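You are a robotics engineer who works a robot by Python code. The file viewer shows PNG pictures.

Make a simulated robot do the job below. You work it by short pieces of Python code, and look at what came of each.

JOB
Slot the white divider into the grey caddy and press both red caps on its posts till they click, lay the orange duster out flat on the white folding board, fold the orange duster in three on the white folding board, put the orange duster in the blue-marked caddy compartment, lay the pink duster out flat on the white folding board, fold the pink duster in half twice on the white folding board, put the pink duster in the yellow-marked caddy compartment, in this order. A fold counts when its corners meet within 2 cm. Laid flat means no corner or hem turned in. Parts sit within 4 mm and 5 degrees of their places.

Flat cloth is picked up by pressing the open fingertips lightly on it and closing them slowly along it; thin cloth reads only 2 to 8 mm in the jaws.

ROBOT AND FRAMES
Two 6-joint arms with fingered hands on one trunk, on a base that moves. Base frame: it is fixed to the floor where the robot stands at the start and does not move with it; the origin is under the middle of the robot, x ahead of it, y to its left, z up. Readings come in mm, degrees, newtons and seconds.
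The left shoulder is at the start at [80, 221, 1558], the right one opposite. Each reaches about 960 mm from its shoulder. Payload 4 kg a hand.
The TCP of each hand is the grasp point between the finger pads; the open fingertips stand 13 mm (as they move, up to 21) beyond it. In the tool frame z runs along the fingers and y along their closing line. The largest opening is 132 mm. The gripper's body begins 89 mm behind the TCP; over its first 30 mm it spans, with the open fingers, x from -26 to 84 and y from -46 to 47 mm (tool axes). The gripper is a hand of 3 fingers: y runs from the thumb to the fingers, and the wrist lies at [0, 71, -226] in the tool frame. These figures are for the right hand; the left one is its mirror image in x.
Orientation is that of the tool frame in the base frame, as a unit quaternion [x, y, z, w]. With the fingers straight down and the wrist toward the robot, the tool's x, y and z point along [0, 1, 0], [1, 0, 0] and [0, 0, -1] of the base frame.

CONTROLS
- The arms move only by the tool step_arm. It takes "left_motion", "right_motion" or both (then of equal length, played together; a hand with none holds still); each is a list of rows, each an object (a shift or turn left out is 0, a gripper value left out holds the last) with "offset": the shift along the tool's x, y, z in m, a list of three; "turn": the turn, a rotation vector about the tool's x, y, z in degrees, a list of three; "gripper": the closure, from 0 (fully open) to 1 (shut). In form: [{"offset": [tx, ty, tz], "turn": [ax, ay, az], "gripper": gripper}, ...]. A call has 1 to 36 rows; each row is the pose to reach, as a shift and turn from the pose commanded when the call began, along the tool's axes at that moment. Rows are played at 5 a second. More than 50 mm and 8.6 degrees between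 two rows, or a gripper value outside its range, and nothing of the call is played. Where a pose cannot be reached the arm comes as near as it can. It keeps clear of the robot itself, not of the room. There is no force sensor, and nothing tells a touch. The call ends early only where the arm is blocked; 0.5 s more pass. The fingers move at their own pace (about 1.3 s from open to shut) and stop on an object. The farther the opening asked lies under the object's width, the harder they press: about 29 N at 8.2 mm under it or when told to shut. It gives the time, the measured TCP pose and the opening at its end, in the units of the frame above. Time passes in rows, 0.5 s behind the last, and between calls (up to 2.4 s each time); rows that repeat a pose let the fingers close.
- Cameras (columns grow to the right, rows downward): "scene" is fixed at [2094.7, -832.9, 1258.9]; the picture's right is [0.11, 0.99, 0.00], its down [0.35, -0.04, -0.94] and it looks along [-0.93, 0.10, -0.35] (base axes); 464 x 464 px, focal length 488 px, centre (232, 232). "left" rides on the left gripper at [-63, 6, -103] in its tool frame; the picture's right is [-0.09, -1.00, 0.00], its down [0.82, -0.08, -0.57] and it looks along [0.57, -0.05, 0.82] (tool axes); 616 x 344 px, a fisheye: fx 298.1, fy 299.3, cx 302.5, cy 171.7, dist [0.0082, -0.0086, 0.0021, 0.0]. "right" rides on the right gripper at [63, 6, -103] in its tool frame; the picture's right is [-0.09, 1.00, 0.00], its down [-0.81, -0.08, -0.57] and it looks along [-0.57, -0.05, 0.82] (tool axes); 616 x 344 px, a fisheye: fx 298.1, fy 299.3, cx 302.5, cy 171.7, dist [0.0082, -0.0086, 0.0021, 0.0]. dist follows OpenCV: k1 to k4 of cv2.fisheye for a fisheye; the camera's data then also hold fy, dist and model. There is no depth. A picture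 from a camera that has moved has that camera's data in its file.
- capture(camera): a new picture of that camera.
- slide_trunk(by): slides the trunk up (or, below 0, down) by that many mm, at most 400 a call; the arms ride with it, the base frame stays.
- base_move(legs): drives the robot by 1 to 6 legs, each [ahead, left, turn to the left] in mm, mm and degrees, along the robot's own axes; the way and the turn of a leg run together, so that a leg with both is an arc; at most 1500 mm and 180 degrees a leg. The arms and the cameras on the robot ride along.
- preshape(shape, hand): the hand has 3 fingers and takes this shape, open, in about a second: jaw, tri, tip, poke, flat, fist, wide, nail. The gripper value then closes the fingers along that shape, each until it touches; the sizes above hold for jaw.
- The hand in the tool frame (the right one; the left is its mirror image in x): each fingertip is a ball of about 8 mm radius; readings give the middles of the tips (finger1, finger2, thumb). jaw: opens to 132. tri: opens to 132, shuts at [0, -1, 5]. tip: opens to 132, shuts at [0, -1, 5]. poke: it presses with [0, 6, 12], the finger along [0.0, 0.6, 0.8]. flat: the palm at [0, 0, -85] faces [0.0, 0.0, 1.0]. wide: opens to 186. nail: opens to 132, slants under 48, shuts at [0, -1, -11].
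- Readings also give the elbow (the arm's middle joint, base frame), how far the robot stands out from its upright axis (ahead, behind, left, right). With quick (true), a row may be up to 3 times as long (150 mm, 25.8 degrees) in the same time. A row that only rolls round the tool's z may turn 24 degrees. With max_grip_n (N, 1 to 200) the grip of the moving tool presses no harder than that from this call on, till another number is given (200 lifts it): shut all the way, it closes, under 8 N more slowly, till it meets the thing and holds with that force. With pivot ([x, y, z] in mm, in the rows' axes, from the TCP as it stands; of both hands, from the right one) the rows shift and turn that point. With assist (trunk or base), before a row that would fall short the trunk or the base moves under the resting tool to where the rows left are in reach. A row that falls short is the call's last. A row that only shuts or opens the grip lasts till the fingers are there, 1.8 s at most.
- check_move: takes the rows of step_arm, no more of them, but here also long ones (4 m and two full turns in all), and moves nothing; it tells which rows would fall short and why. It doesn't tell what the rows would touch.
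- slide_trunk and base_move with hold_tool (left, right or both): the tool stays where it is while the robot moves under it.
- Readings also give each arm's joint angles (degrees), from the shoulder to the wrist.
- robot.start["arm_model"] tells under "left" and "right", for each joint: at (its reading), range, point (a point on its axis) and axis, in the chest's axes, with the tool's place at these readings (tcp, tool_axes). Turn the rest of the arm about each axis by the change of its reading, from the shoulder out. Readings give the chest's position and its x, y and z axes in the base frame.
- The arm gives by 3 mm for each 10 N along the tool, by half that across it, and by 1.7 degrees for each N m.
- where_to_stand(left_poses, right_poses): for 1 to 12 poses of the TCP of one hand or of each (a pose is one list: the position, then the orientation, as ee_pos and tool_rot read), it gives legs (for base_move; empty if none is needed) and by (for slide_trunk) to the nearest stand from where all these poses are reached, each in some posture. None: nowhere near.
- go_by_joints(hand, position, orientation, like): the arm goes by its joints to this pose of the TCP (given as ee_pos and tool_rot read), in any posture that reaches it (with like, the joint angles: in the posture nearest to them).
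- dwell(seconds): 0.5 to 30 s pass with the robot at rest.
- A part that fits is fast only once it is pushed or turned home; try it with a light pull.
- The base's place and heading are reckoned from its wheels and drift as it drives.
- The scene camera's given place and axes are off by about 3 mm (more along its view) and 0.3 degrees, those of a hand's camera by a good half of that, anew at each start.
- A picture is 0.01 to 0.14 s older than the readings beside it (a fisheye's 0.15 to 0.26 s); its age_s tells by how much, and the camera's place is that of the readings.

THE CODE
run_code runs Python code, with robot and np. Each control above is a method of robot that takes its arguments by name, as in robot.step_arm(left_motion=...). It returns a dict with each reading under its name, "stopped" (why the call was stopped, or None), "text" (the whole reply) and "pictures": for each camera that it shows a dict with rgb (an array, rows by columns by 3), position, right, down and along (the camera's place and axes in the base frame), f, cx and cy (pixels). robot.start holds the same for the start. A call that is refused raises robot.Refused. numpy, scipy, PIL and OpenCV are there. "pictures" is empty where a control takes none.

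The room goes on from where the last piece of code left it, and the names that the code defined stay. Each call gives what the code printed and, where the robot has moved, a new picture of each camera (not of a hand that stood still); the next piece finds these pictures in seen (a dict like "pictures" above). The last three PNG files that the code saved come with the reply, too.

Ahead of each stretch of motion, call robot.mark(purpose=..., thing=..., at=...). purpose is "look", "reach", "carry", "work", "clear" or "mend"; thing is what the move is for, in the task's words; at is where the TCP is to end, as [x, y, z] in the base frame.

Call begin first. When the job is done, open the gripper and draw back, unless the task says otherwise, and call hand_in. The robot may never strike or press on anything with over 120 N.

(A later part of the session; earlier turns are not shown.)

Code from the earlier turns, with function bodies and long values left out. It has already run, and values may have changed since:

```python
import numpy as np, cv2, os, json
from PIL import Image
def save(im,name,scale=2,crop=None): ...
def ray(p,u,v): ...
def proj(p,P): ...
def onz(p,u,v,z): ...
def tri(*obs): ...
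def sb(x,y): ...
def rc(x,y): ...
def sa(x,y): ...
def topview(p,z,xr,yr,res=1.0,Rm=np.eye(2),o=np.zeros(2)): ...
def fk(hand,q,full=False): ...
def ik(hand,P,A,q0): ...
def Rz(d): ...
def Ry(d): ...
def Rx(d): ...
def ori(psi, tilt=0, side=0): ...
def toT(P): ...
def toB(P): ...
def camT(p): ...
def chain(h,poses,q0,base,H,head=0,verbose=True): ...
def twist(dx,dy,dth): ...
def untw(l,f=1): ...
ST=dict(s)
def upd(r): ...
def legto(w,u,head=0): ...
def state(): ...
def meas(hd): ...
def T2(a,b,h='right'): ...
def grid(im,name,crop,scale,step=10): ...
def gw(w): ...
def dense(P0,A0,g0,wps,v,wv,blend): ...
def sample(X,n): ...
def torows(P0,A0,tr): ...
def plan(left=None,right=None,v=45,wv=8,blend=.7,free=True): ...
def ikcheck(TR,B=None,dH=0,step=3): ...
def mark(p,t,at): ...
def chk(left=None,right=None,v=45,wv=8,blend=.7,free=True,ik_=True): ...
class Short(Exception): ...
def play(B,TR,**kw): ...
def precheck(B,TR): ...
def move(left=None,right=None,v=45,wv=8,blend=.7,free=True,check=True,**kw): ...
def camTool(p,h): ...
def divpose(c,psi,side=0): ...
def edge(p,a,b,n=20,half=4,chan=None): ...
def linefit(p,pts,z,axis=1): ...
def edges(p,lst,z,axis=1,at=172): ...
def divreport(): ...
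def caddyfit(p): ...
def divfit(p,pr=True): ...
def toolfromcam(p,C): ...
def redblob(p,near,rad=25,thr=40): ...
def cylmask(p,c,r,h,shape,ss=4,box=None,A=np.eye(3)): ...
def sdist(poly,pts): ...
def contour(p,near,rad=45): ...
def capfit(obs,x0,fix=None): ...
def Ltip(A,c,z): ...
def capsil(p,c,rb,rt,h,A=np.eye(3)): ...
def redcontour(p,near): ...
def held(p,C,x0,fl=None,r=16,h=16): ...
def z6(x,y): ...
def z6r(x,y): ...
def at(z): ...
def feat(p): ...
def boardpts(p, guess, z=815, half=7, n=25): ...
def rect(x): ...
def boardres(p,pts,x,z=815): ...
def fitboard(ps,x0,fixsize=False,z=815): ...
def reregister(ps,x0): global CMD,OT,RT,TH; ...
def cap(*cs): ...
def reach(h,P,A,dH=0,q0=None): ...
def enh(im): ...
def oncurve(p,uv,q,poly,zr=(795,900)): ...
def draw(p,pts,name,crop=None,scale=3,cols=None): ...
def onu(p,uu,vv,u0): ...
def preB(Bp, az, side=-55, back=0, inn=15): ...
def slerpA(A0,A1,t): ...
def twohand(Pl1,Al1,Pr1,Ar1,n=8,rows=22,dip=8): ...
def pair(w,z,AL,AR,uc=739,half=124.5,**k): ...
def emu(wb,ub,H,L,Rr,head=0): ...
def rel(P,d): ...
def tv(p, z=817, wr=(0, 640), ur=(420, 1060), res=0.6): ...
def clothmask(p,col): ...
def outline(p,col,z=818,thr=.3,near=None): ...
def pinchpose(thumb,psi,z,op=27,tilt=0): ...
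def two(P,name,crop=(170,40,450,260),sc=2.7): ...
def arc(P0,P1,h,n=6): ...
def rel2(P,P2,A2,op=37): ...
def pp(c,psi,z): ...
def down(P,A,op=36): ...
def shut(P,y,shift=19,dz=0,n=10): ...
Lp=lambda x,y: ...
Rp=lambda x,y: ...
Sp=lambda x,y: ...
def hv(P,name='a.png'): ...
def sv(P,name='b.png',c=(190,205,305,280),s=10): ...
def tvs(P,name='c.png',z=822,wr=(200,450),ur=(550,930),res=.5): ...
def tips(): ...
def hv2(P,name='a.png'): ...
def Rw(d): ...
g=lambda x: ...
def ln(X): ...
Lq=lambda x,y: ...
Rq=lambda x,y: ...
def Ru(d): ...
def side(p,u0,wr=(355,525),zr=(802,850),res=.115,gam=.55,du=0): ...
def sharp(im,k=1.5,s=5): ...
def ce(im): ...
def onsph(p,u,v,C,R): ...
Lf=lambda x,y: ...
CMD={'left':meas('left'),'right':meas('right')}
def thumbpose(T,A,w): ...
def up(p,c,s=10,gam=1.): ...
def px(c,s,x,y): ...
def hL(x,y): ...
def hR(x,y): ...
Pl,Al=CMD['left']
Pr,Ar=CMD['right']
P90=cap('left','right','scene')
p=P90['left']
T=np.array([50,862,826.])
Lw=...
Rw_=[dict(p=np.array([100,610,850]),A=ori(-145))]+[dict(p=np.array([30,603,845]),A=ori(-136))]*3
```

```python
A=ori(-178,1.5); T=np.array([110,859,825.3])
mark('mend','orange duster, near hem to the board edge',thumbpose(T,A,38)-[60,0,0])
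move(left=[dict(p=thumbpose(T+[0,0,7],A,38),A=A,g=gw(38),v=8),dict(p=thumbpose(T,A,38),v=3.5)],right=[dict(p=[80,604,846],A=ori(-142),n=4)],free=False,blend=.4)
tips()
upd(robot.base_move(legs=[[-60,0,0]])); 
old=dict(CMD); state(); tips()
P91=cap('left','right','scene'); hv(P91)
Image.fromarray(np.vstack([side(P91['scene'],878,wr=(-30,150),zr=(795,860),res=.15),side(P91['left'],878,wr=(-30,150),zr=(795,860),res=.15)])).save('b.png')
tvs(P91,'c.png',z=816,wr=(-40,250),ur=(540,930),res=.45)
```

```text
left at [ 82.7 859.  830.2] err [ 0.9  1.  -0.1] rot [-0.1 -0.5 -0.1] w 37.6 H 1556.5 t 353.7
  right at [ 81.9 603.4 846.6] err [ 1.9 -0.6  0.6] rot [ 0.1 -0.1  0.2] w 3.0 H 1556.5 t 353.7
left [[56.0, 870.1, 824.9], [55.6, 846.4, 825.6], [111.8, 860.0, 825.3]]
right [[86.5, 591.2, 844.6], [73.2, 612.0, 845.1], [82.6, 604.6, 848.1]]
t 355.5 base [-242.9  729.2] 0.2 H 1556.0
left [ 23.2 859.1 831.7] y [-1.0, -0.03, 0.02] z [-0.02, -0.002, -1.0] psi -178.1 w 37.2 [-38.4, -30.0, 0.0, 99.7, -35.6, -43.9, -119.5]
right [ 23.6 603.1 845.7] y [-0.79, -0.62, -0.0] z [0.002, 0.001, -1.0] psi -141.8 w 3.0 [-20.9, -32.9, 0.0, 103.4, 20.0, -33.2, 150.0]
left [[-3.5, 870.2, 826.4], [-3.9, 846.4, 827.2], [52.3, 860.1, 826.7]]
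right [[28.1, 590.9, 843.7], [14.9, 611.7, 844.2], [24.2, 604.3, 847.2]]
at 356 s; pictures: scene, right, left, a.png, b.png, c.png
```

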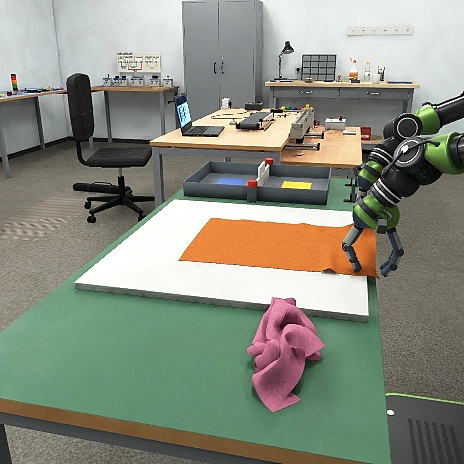

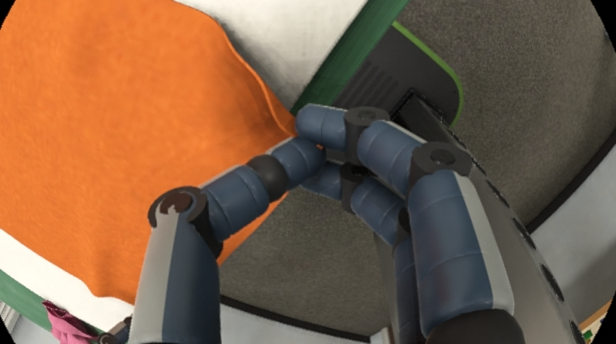

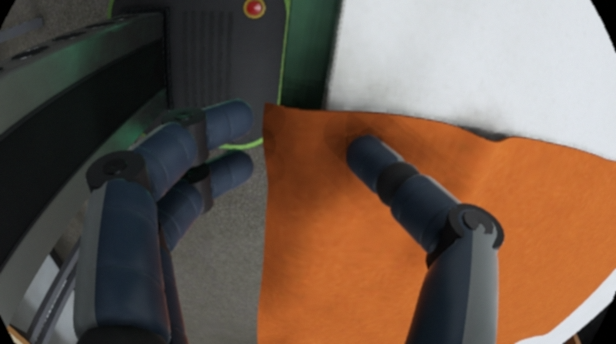

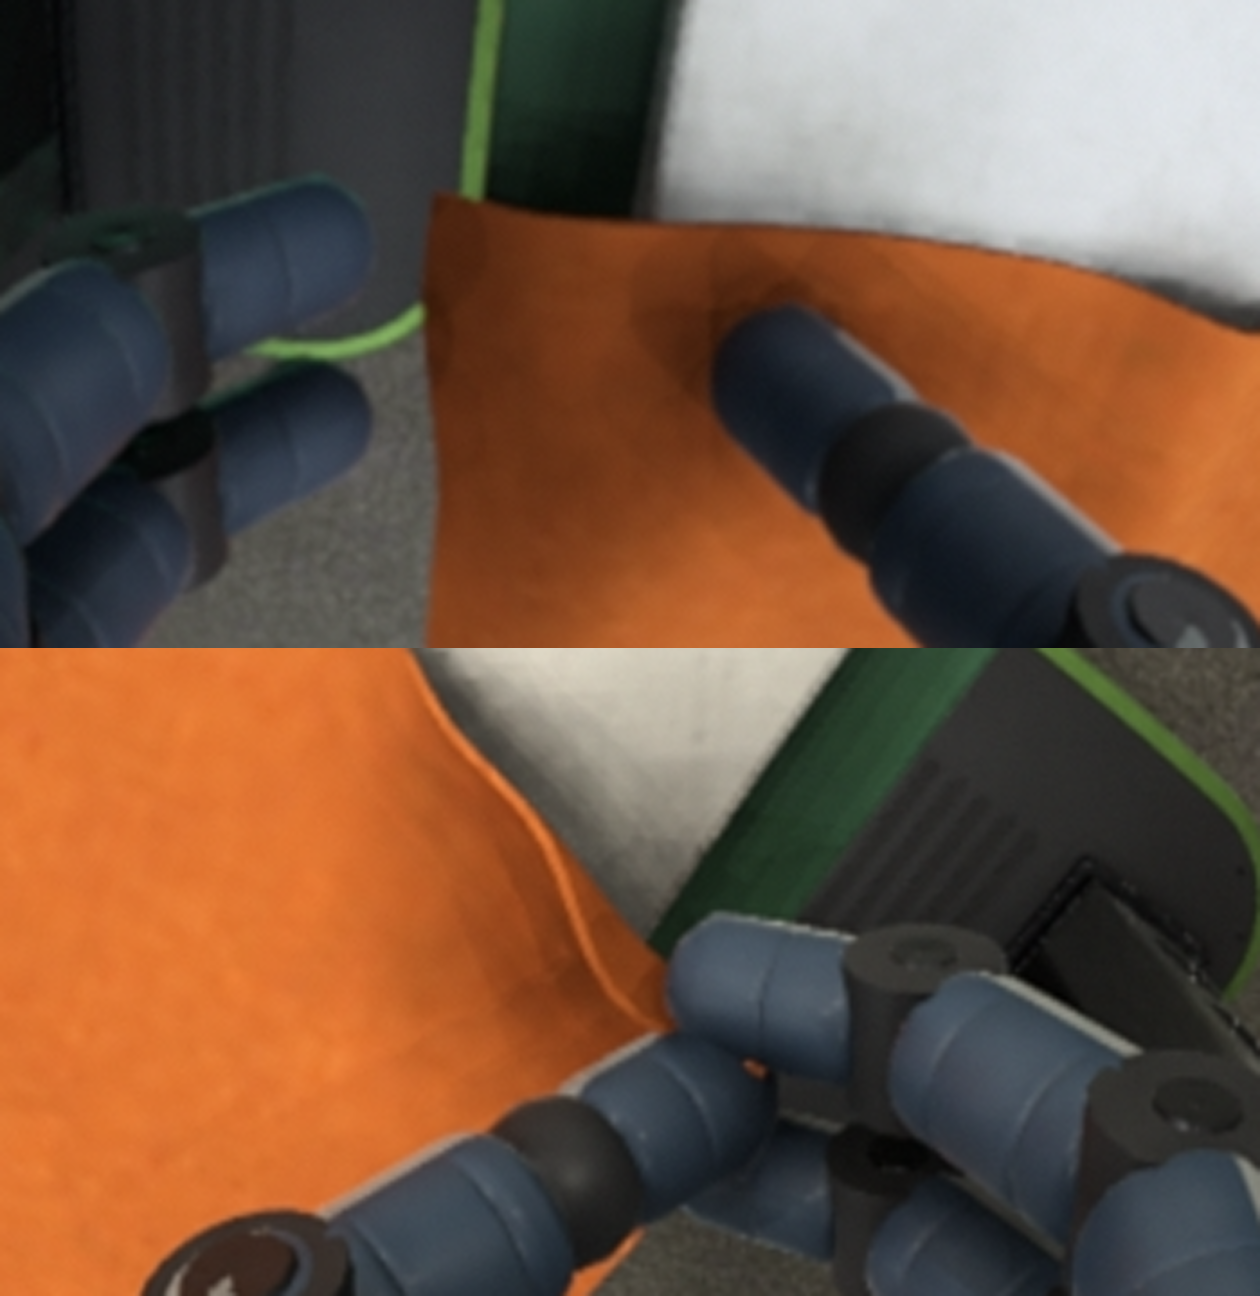

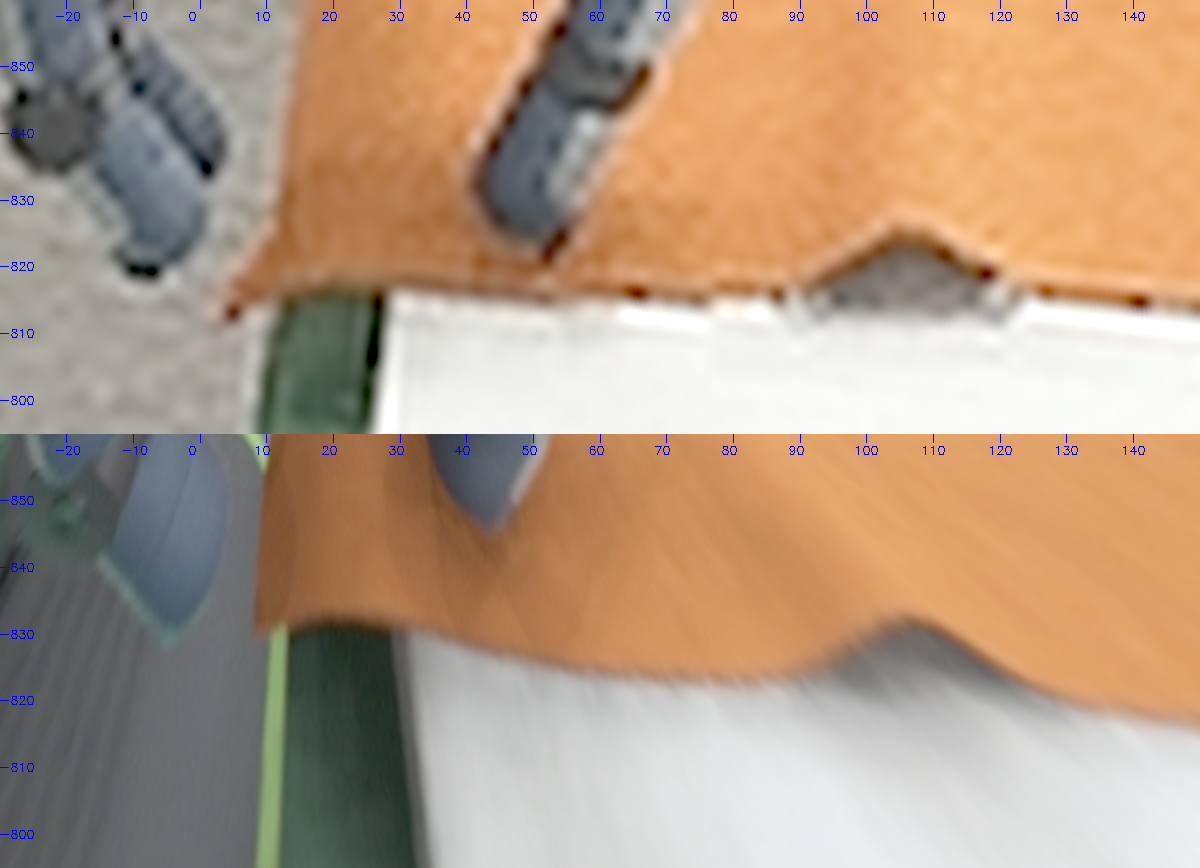

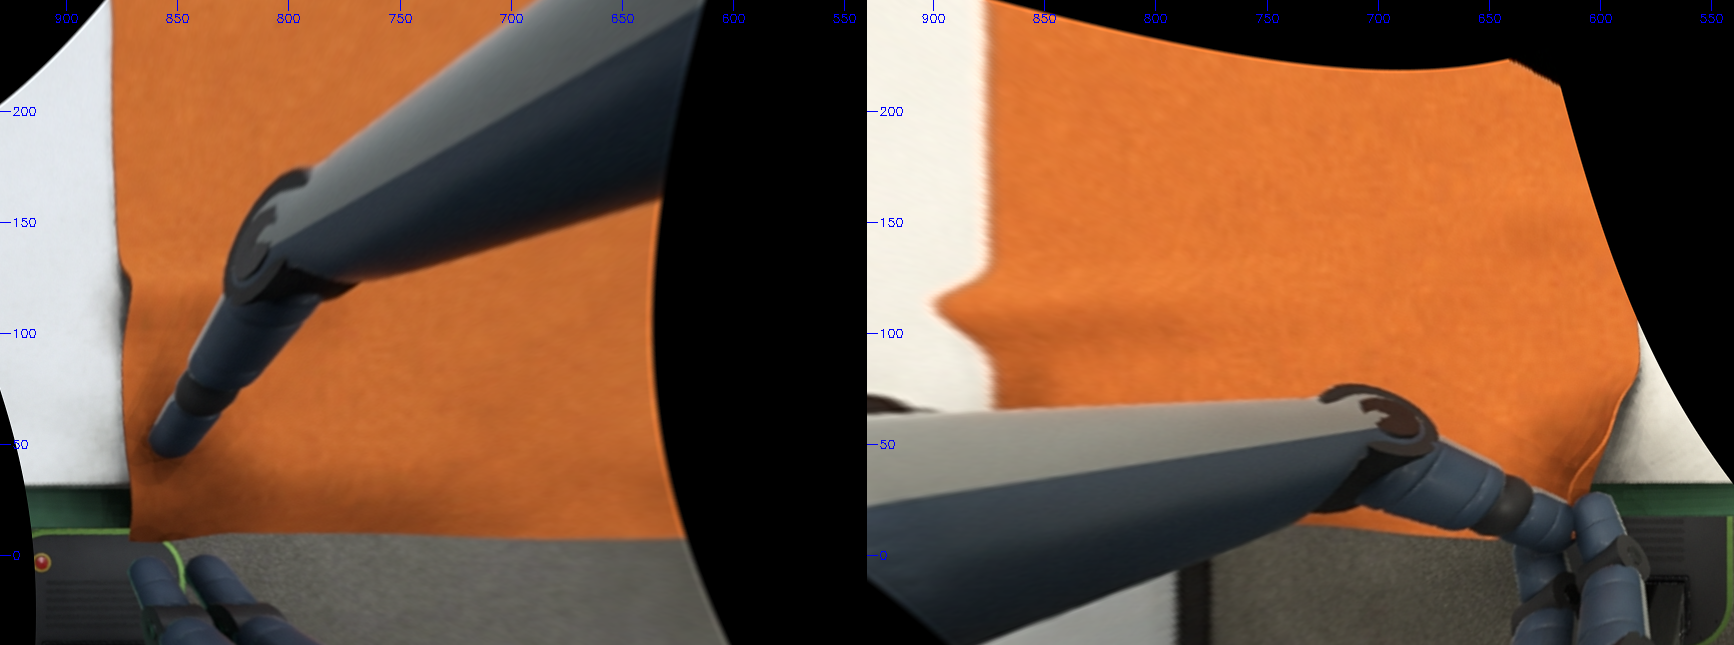

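```python
CMD={}
def TF(T,F,psi,**kw):
    # pose from thumb centre T=(w,u,z) and finger centre F=(horizontal distance from thumb, z)
    d=np.hypot(F[0],T[2]-F[1]); op_=d-17.8
    tl=np.degrees(np.arctan2(F[1]-T[2],F[0]))+np.degrees(.7/d)
    A=ori(psi,tl); return dict(p=thumbpose(T,A,op_),A=A,g=gw(op_),**kw)
T=np.array([52.3,860,826.])
wl=[TF(T,(63,826),-175,n=2),TF(T,(62,807.5),-171,n=4),TF(T,(50,807.5),-171,n=3)]
for x in wl: print(x['p'].round(1),round((1-x['g'])*132,1),(x['p']+x['A']@[0,(1-x['g'])*66+8.5,5]).round(1))
mark('mend','orange duster, near left corner',wl[-1]['p'])
move(left=wl,blend=.4)
tips()
P92=cap('left','scene')
Image.fromarray(up(P92['left'],(150,50,500,230),3.6,.7)).save('a.png')
Image.fromarray(side(P92['scene'],870,wr=(-40,110),zr=(785,860),res=.13)).save('b.png')
```

```text
[ 20.6 857.2 830.7] 45.2 [-10.5 854.5 826. ]
[ 20.  854.9 821.1] 46.9 [ -8.9 850.3 807.5]
[ 25.7 855.8 821. ] 35.5 [  2.9 852.2 807.5]
  left at [ 26.1 856.1 822.6] err [0.4 0.4 1.6] rot [ 0.1 -0.  -0.1] w 31.0 H 1557.4 t 358.5
left [[5.5, 865.6, 812.5], [9.6, 840.6, 811.2], [47.3, 860.4, 827.4]]
right [[27.8, 591.0, 843.8], [14.5, 611.7, 844.3], [23.9, 604.4, 847.3]]
at 358 s; pictures: scene, left, a.png, b.png
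```

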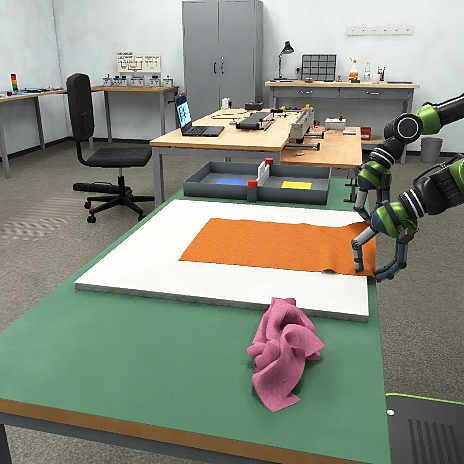

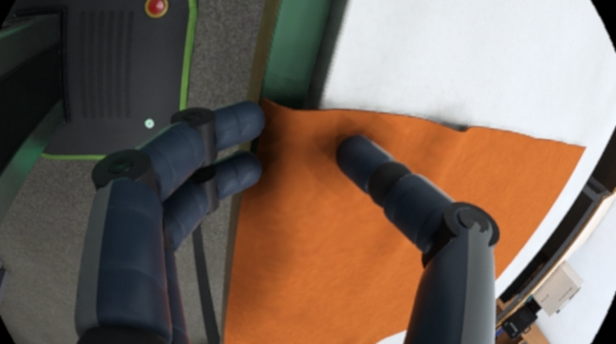

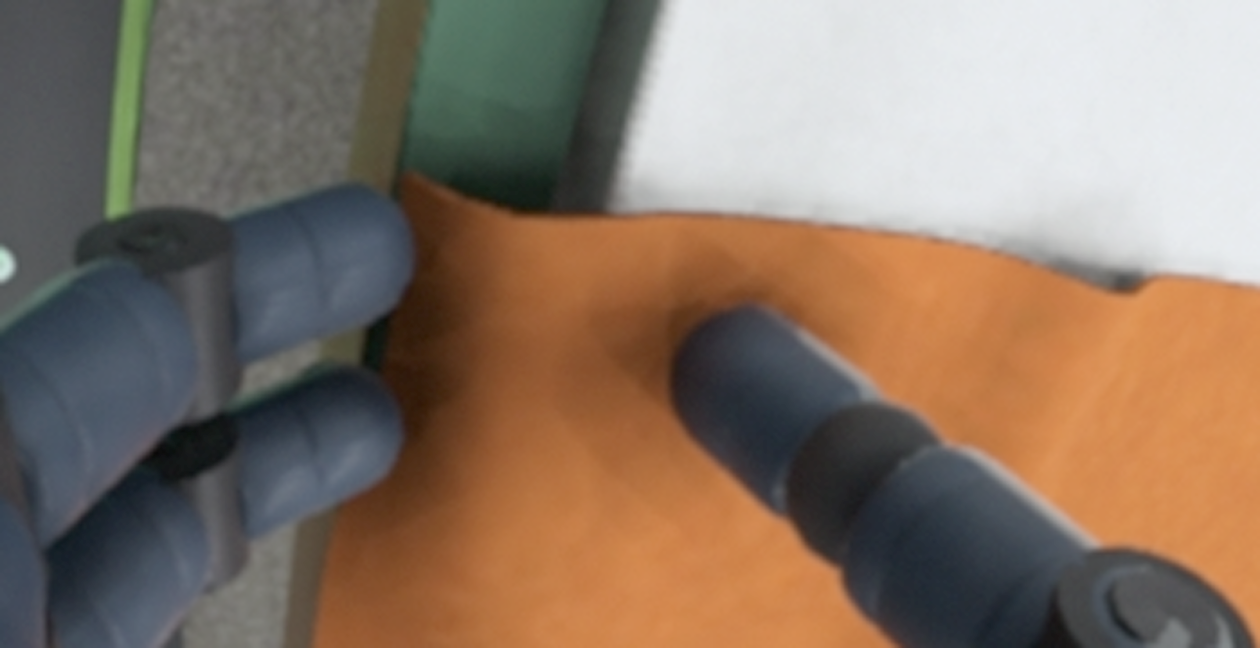

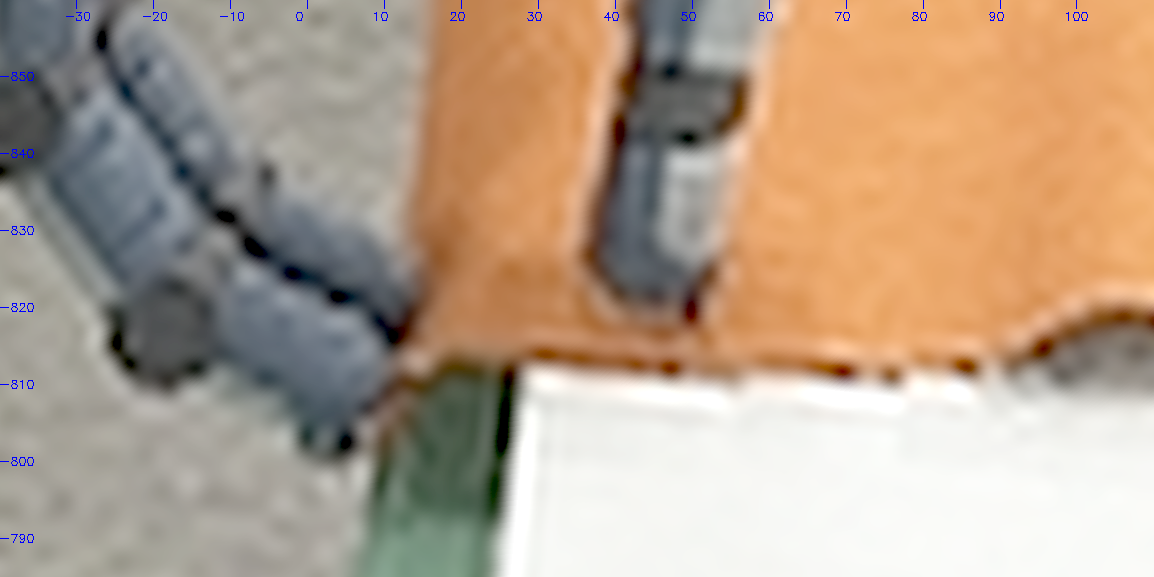

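```python
T=np.array([39,860,826.5])
wl=[TF(T+[3,0,0],(50,813),-173,n=2),TF(T,(64,815),-175,n=3),dict(n=1)]
Pr,Ar=meas('right')
move(left=wl,right=[dict(p=Pr+[-8,0,0],A=Rz(3)@Ar,n=5),dict(n=1)],blend=.3,free=['right'])
tips(); print(ST['left_fingertips'])
P93=cap('left','scene')
Image.fromarray(up(P93['left'],(150,50,500,230),3.6,.7)).save('a.png')
Image.fromarray(side(P93['scene'],870,wr=(-50,100),zr=(780,860),res=.13)).save('b.png')
```

```text
left at [  5.1 857.4 825.6] err [-0.9  0.3  0.3] rot [ 0.1 -0.3  0. ] w 47.5 H 1557.4 t 360.1
  right at [ 15.  605.2 846.2] err [-0.3  2.   0.4] rot [ 0.1 -0.1 -0.4] w 3.0 H 1557.4 t 360.1
left [[-25.7, 866.9, 815.0], [-24.6, 842.9, 814.6], [37.1, 860.3, 826.9]]
right [[20.0, 593.2, 844.2], [5.9, 613.3, 844.7], [15.5, 606.3, 847.7]]
[[-12.1, 31.2, 5.4], [11.9, 32.3, 5.5], [-0.1, -31.9, 4.2]]
at 360 s; pictures: scene, right, left, a.png, b.png
```

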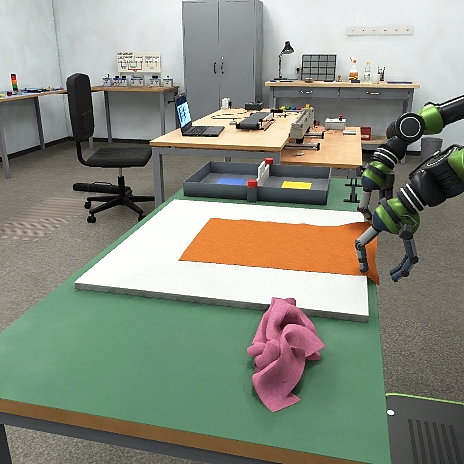

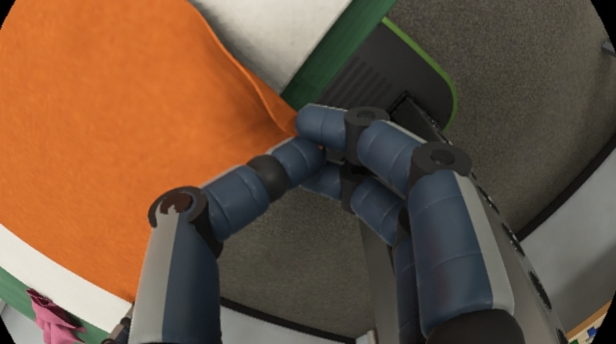

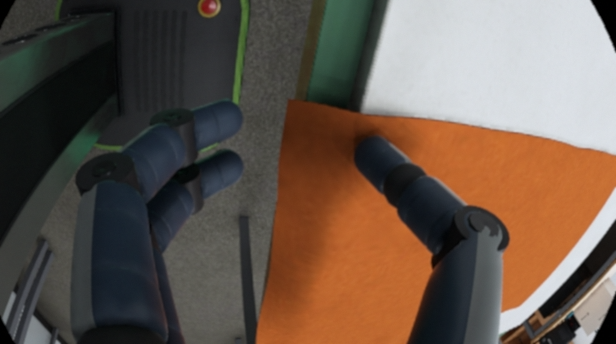

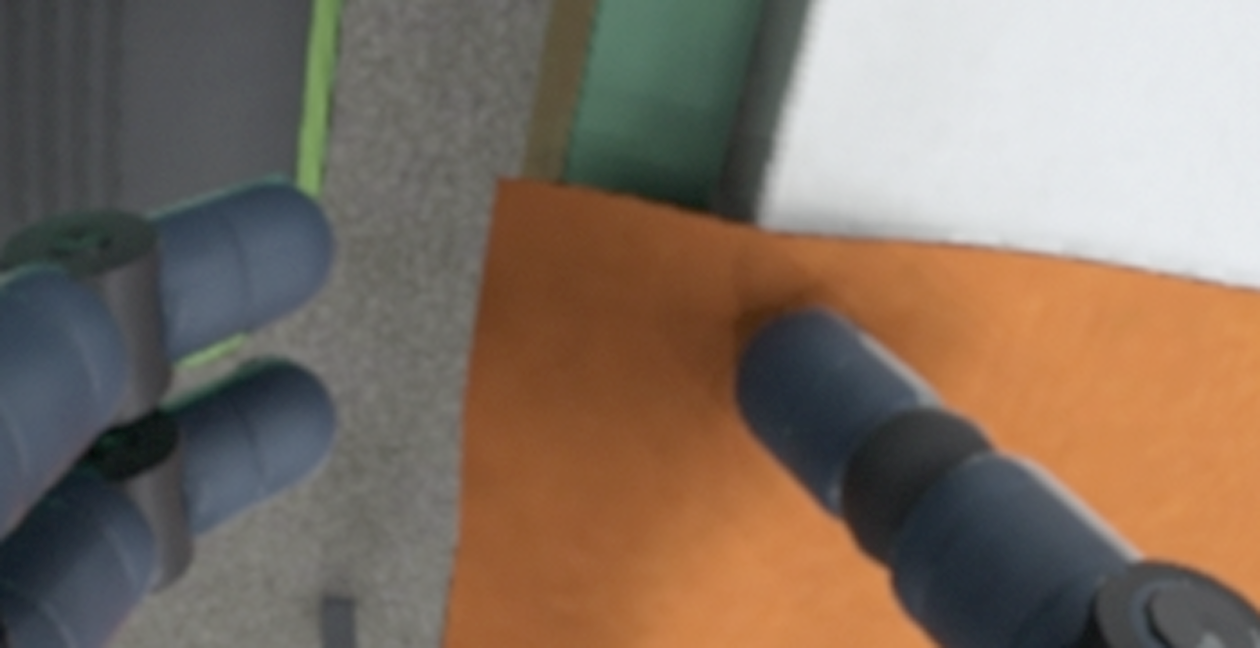

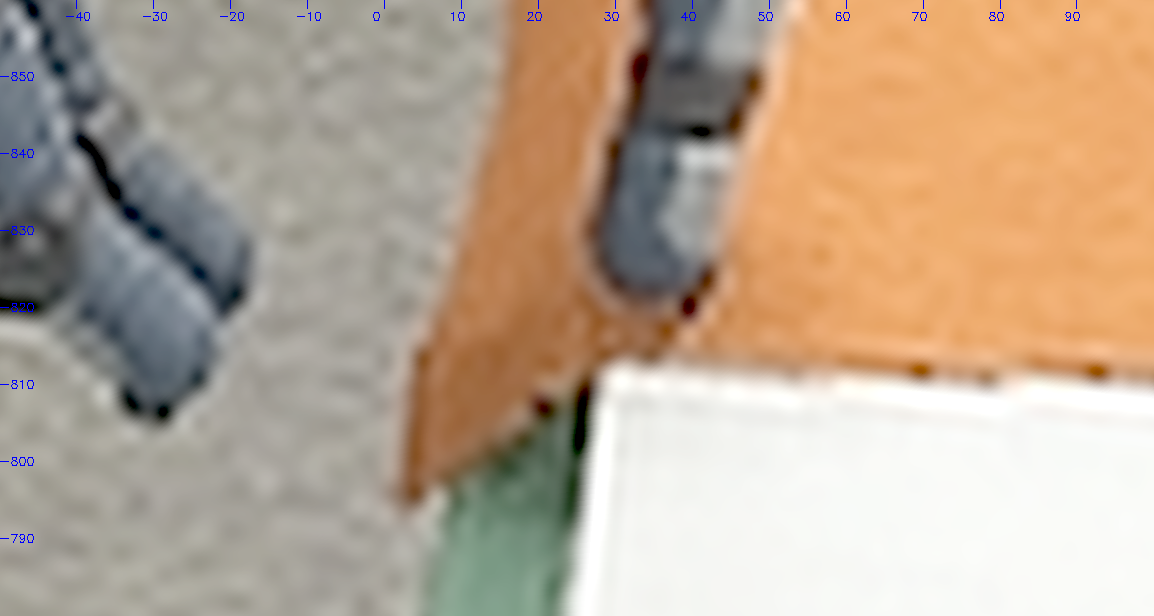

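```python
p=P93['left']
print('table edge',[onz(p,*hL(x,y),800).round(1) for x,y in[(595,10),(568,170)]],'board',onz(p,*hL(765,200),815).round(1),'corner',onz(p,*hL(498,180),798).round(1),onz(p,*hL(462,420),798).round(1))
print('table edge P92',[onz(P92['left'],*hL(x,y),800).round(1) for x,y in[(425,20),(403,160)]])
ps=-177
wl=[TF([42,859,833],(70,815),ps,n=1.5),TF([88,857,834],(104,800),ps,n=3),TF([94,856,833],(106,785),ps,n=2),TF([107,856,833],(105,785),ps,n=2.5),dict(n=.5),TF([96,856,834],(94,812),ps,n=4)]
for x in wl:
    if 'p' in x: print(x['p'].round(1),round((1-x['g'])*132,1),(x['p']+x['A']@[0,(1-x['g'])*66+8.5,5]).round(1),reach('left',x['p'],x['A']))
```

```text
table edge [array([  9.4, 893.6, 800. ]), array([ 10.1, 872.5, 800. ])] board [ 30.7 877.3 815. ] corner [  1.8 869.4 798. ] [  2.3 832.1 798. ]
table edge P92 [array([  9.2, 887.5, 800. ]), array([ 10. , 870.6, 800. ])]
[  5.5 857.1 828.4] 54.5 [-27.9 855.3 815. ] ([-64.0, -33.0, 0.0, 95.0, -63.0, -56.0, -79.0], 0.0)
[ 34.3 854.2 821.3] 91.6 [-15.9 851.6 800. ] ([-58.0, -30.0, 0.0, 91.0, -70.0, -52.0, -76.0], 0.0)
[ 38.8 853.1 813.1] 98.6 [-11.9 850.5 785. ] ([-65.0, -29.0, 0.0, 85.0, -78.0, -58.0, -65.0], 0.0)
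[ 52.3 853.1 813.1] 97.7 [  2.1 850.5 785. ] ([-60.0, -28.0, 0.0, 85.0, -80.0, -54.0, -67.0], 0.0)
[ 47.6 853.5 827.4] 78.7 [  2.1 851.1 812. ] ([-48.0, -29.0, 0.0, 94.0, -61.0, -44.0, -91.0], 0.0)
at 360 s; pictures: none, as the robot has not moved
```

```python
wl=[TF([42,859,833],(72,815),ps,n=1.5),TF([86,857,834],(106,802),ps,n=3),TF([92,855,833],(107,785),ps,n=2),TF([105.5,855,833],(105.5,785),ps,n=2.5),dict(n=.5),TF([95,855,834],(94.5,812),ps,n=4)]
move(left=wl,blend=.3,free=False)
tips()
P94=cap('left','scene')
Image.fromarray(up(P94['left'],(120,50,470,230),3.6,.7)).save('a.png')
Image.fromarray(side(P94['scene'],874,wr=(-40,110),zr=(780,860),res=.13)).save('b.png')
```

```text
left at [ 47.9 851.9 827.4] err [ 1.5 -0.6 -0. ] rot [-0. -0. -0.] w 80.4 H 1557.4 t 363.8
left [[1.5, 861.9, 811.1], [3.6, 838.0, 812.6], [95.1, 854.3, 832.8]]
right [[20.1, 593.3, 844.1], [5.9, 613.4, 844.6], [15.6, 606.5, 847.6]]
at 364 s; pictures: scene, left, a.png, b.png
```

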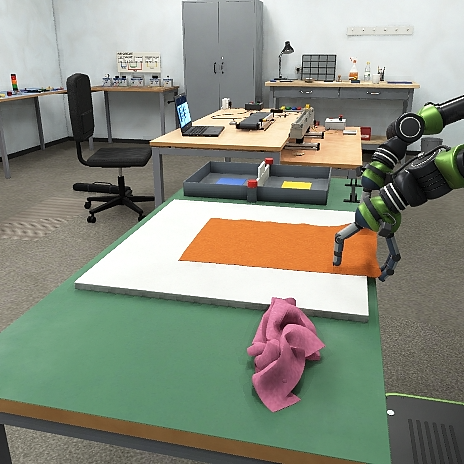

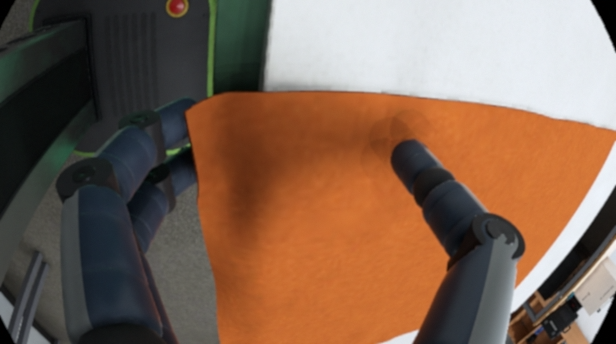

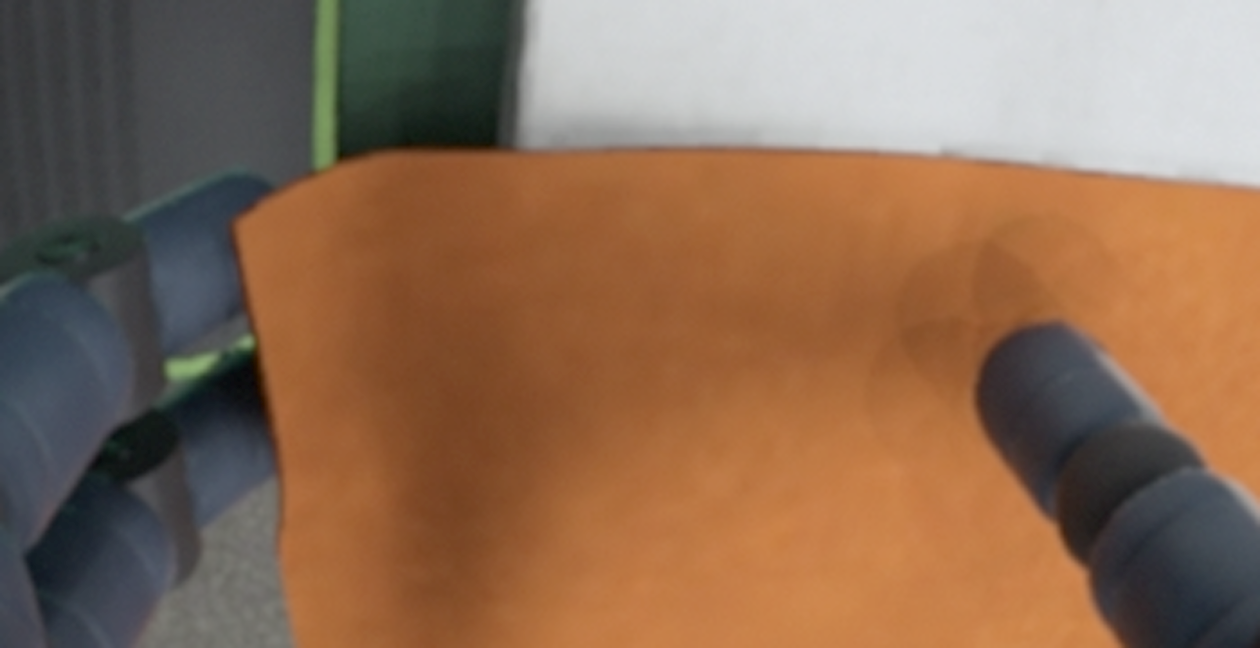

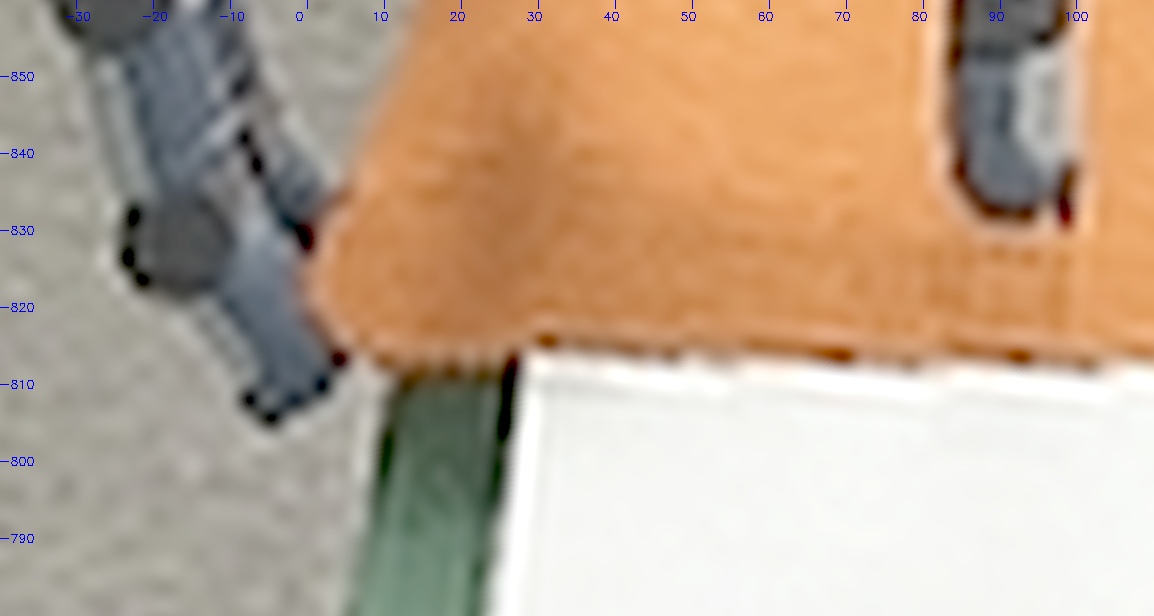

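```python
wl=[TF([62,855,833],(58,816),ps,n=3),TF([39,855,828.5],(31,823),ps,n=3),TF([36.5,855,827.5],(21.5,828),ps,n=3),dict(p=[28,855,834],A=ori(ps),g=1,n=1.5),dict(n=2)]
move(left=wl,blend=.3,free=False)
tips()
P95=cap('left','right','scene')
hv(P95)
Image.fromarray(side(P95['scene'],874,wr=(-40,110),zr=(780,860),res=.13)).save('b.png')
Image.fromarray(np.hstack([tv(P95[h],z=817,wr=(-20,520),ur=(520,960),res=.7) for h in('left','right','scene')])).save('c.png')
```

```text
left at [ 28.4 854.  834. ] err [ 0.4 -1.   0. ] rot [-0.1  0.1  0.1] w 0.0 H 1557.4 t 367.1
left [[24.0, 864.9, 828.0], [24.7, 841.5, 828.1], [34.3, 854.6, 829.7]]
right [[20.2, 593.4, 844.1], [6.0, 613.5, 844.6], [15.7, 606.5, 847.6]]
at 367 s; pictures: scene, left, a.png, b.png, c.png
```

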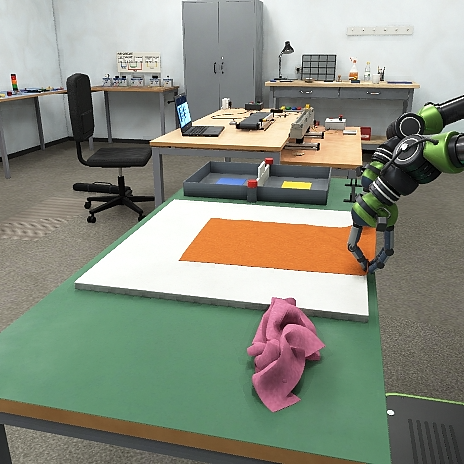

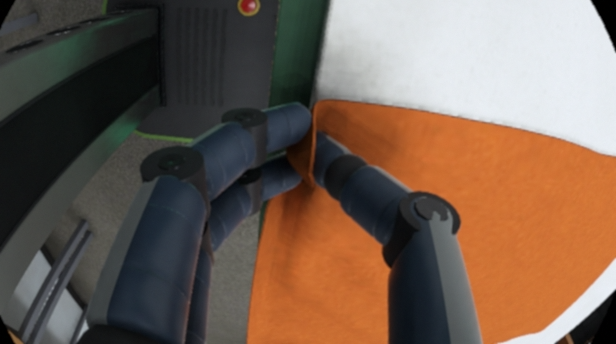

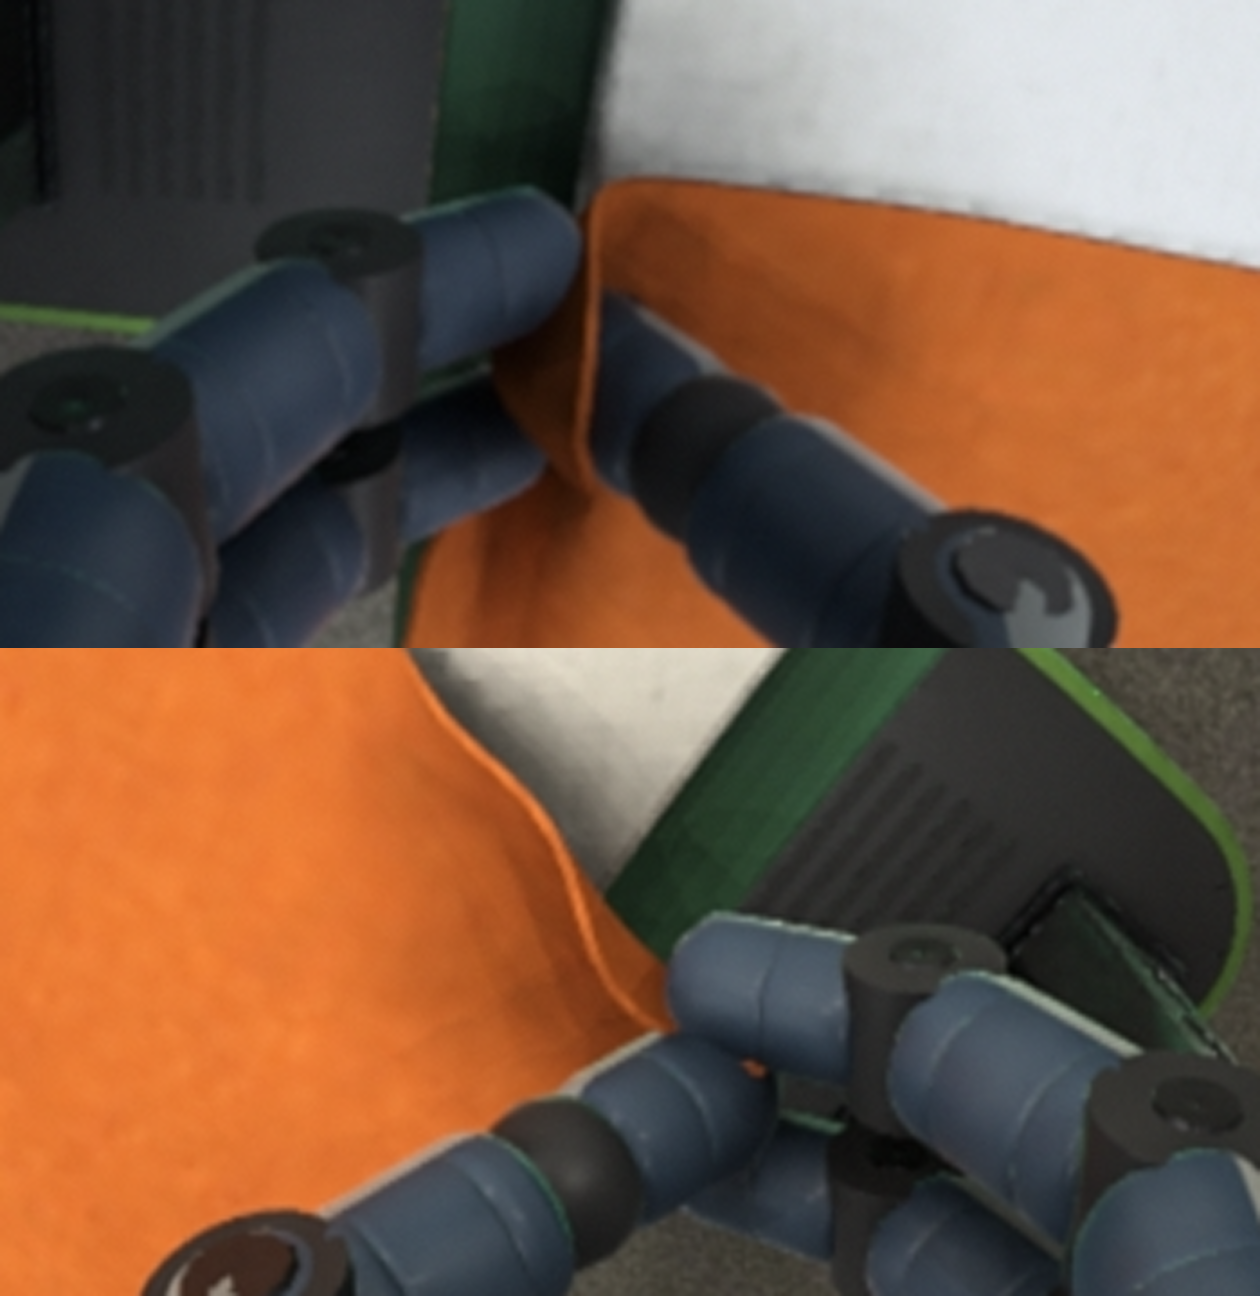

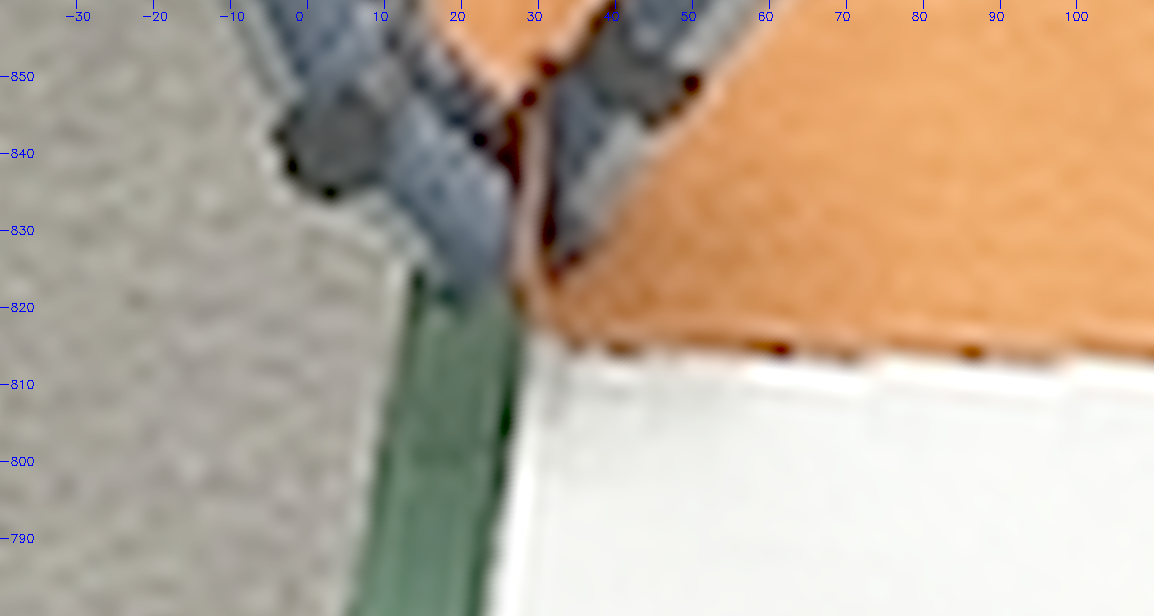

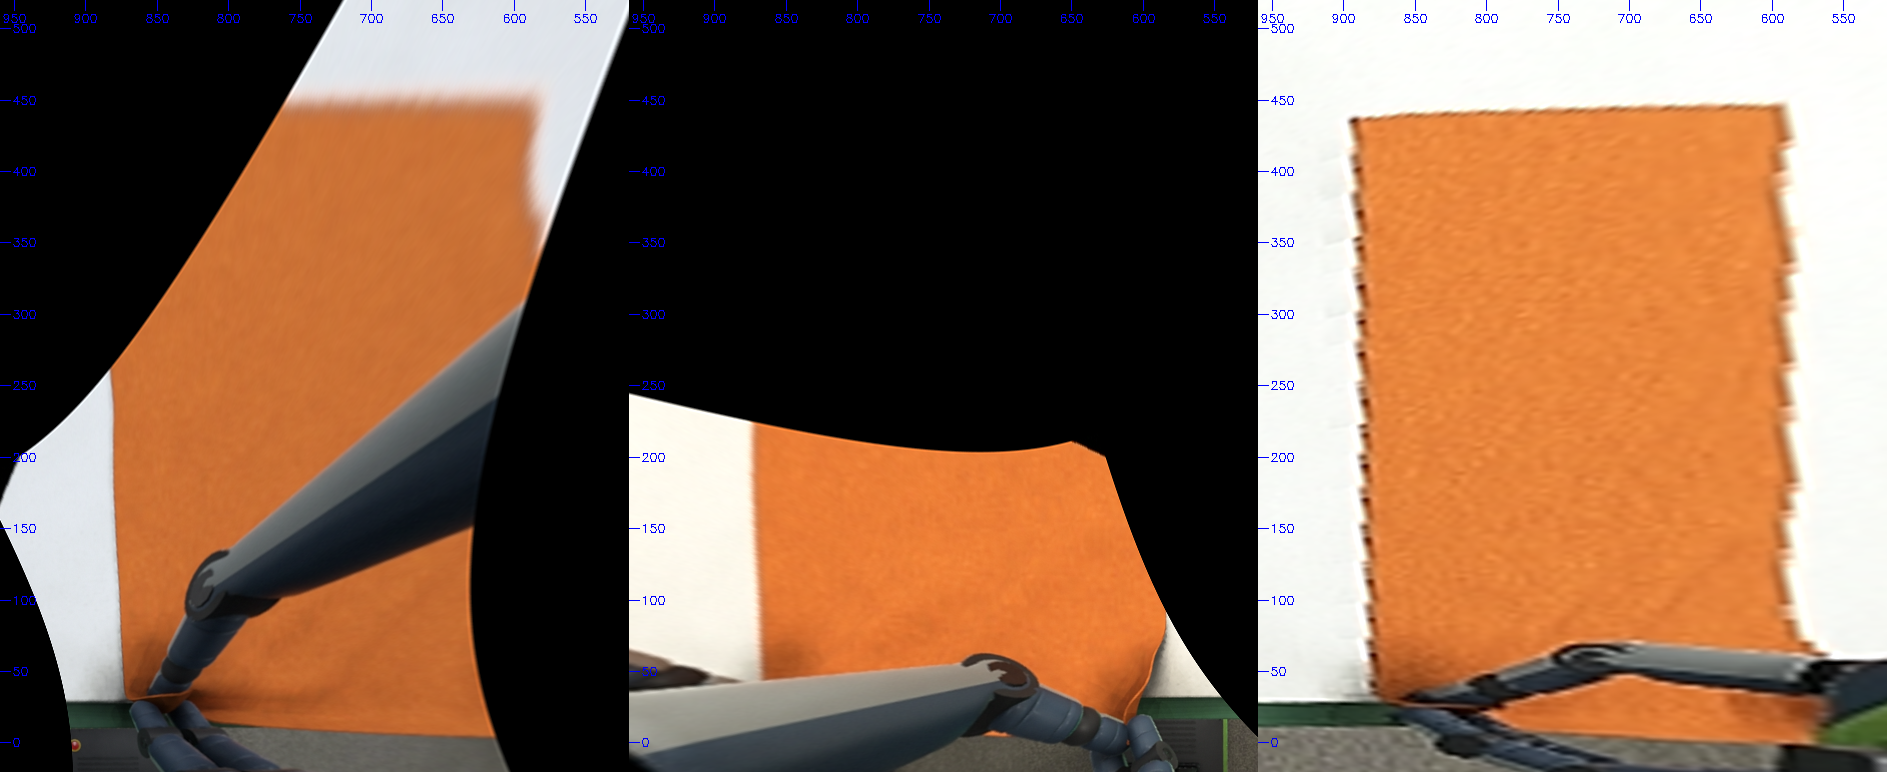

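```python
th=np.radians(1.9); O=np.array([444.5,742.,0]); ea=np.array([np.cos(th),np.sin(th),0]); eb=np.array([-np.sin(th),np.cos(th),0])
def cp(x,b,h): return O+ea*x+eb*b+[0,0,816+h+4]
print(cp(-412,126.5,14),cp(-434,-135,28),meas('left')[0],meas('right')[0])
L=[dict(p=cp(-385,126.5,42),A=ori(-177),n=2.5),dict(p=cp(-165,126.5,255),A=ori(-175),v=38),dict(p=cp(-135,126.5,268),v=30),dict(p=cp(-72,126.5,222),v=26)]
Rr=[dict(p=cp(-385,-133,54),A=ori(-141),n=2.5),dict(p=cp(-165,-135,267),A=ori(-157),v=38),dict(p=cp(-135,-135,280),v=30),dict(p=cp(-69,-135,233),v=26)]
mark('work','orange duster, fold in three',cp(-72,126.5,222))
move(left=L,right=Rr,free=False)
P96=cap('left','right','scene'); hv2(P96)
Image.fromarray(side(P96['scene'],885,wr=(220,480),zr=(800,1000),res=.22,gam=.8)).save('b.png')
```

```text
[ 28.5 854.8 834. ] [ 15.2 592.7 848. ] [ 28.4 854.  834. ] [ 15.1 605.4 846.1]
  left at [ 368.2  866.  1044.2] err [-0.1 -0.   2.2] rot [-0.1 -0.  -0.1] w 0.0 H 1556.7 t 371.2
  right at [ 379.9  604.8 1054.7] err [-0.1  0.   1.7] rot [-0.2  0.1 -0.3] w 3.0 H 1556.7 t 371.2
at 371 s; pictures: scene, right, left, a.png, b.png
```

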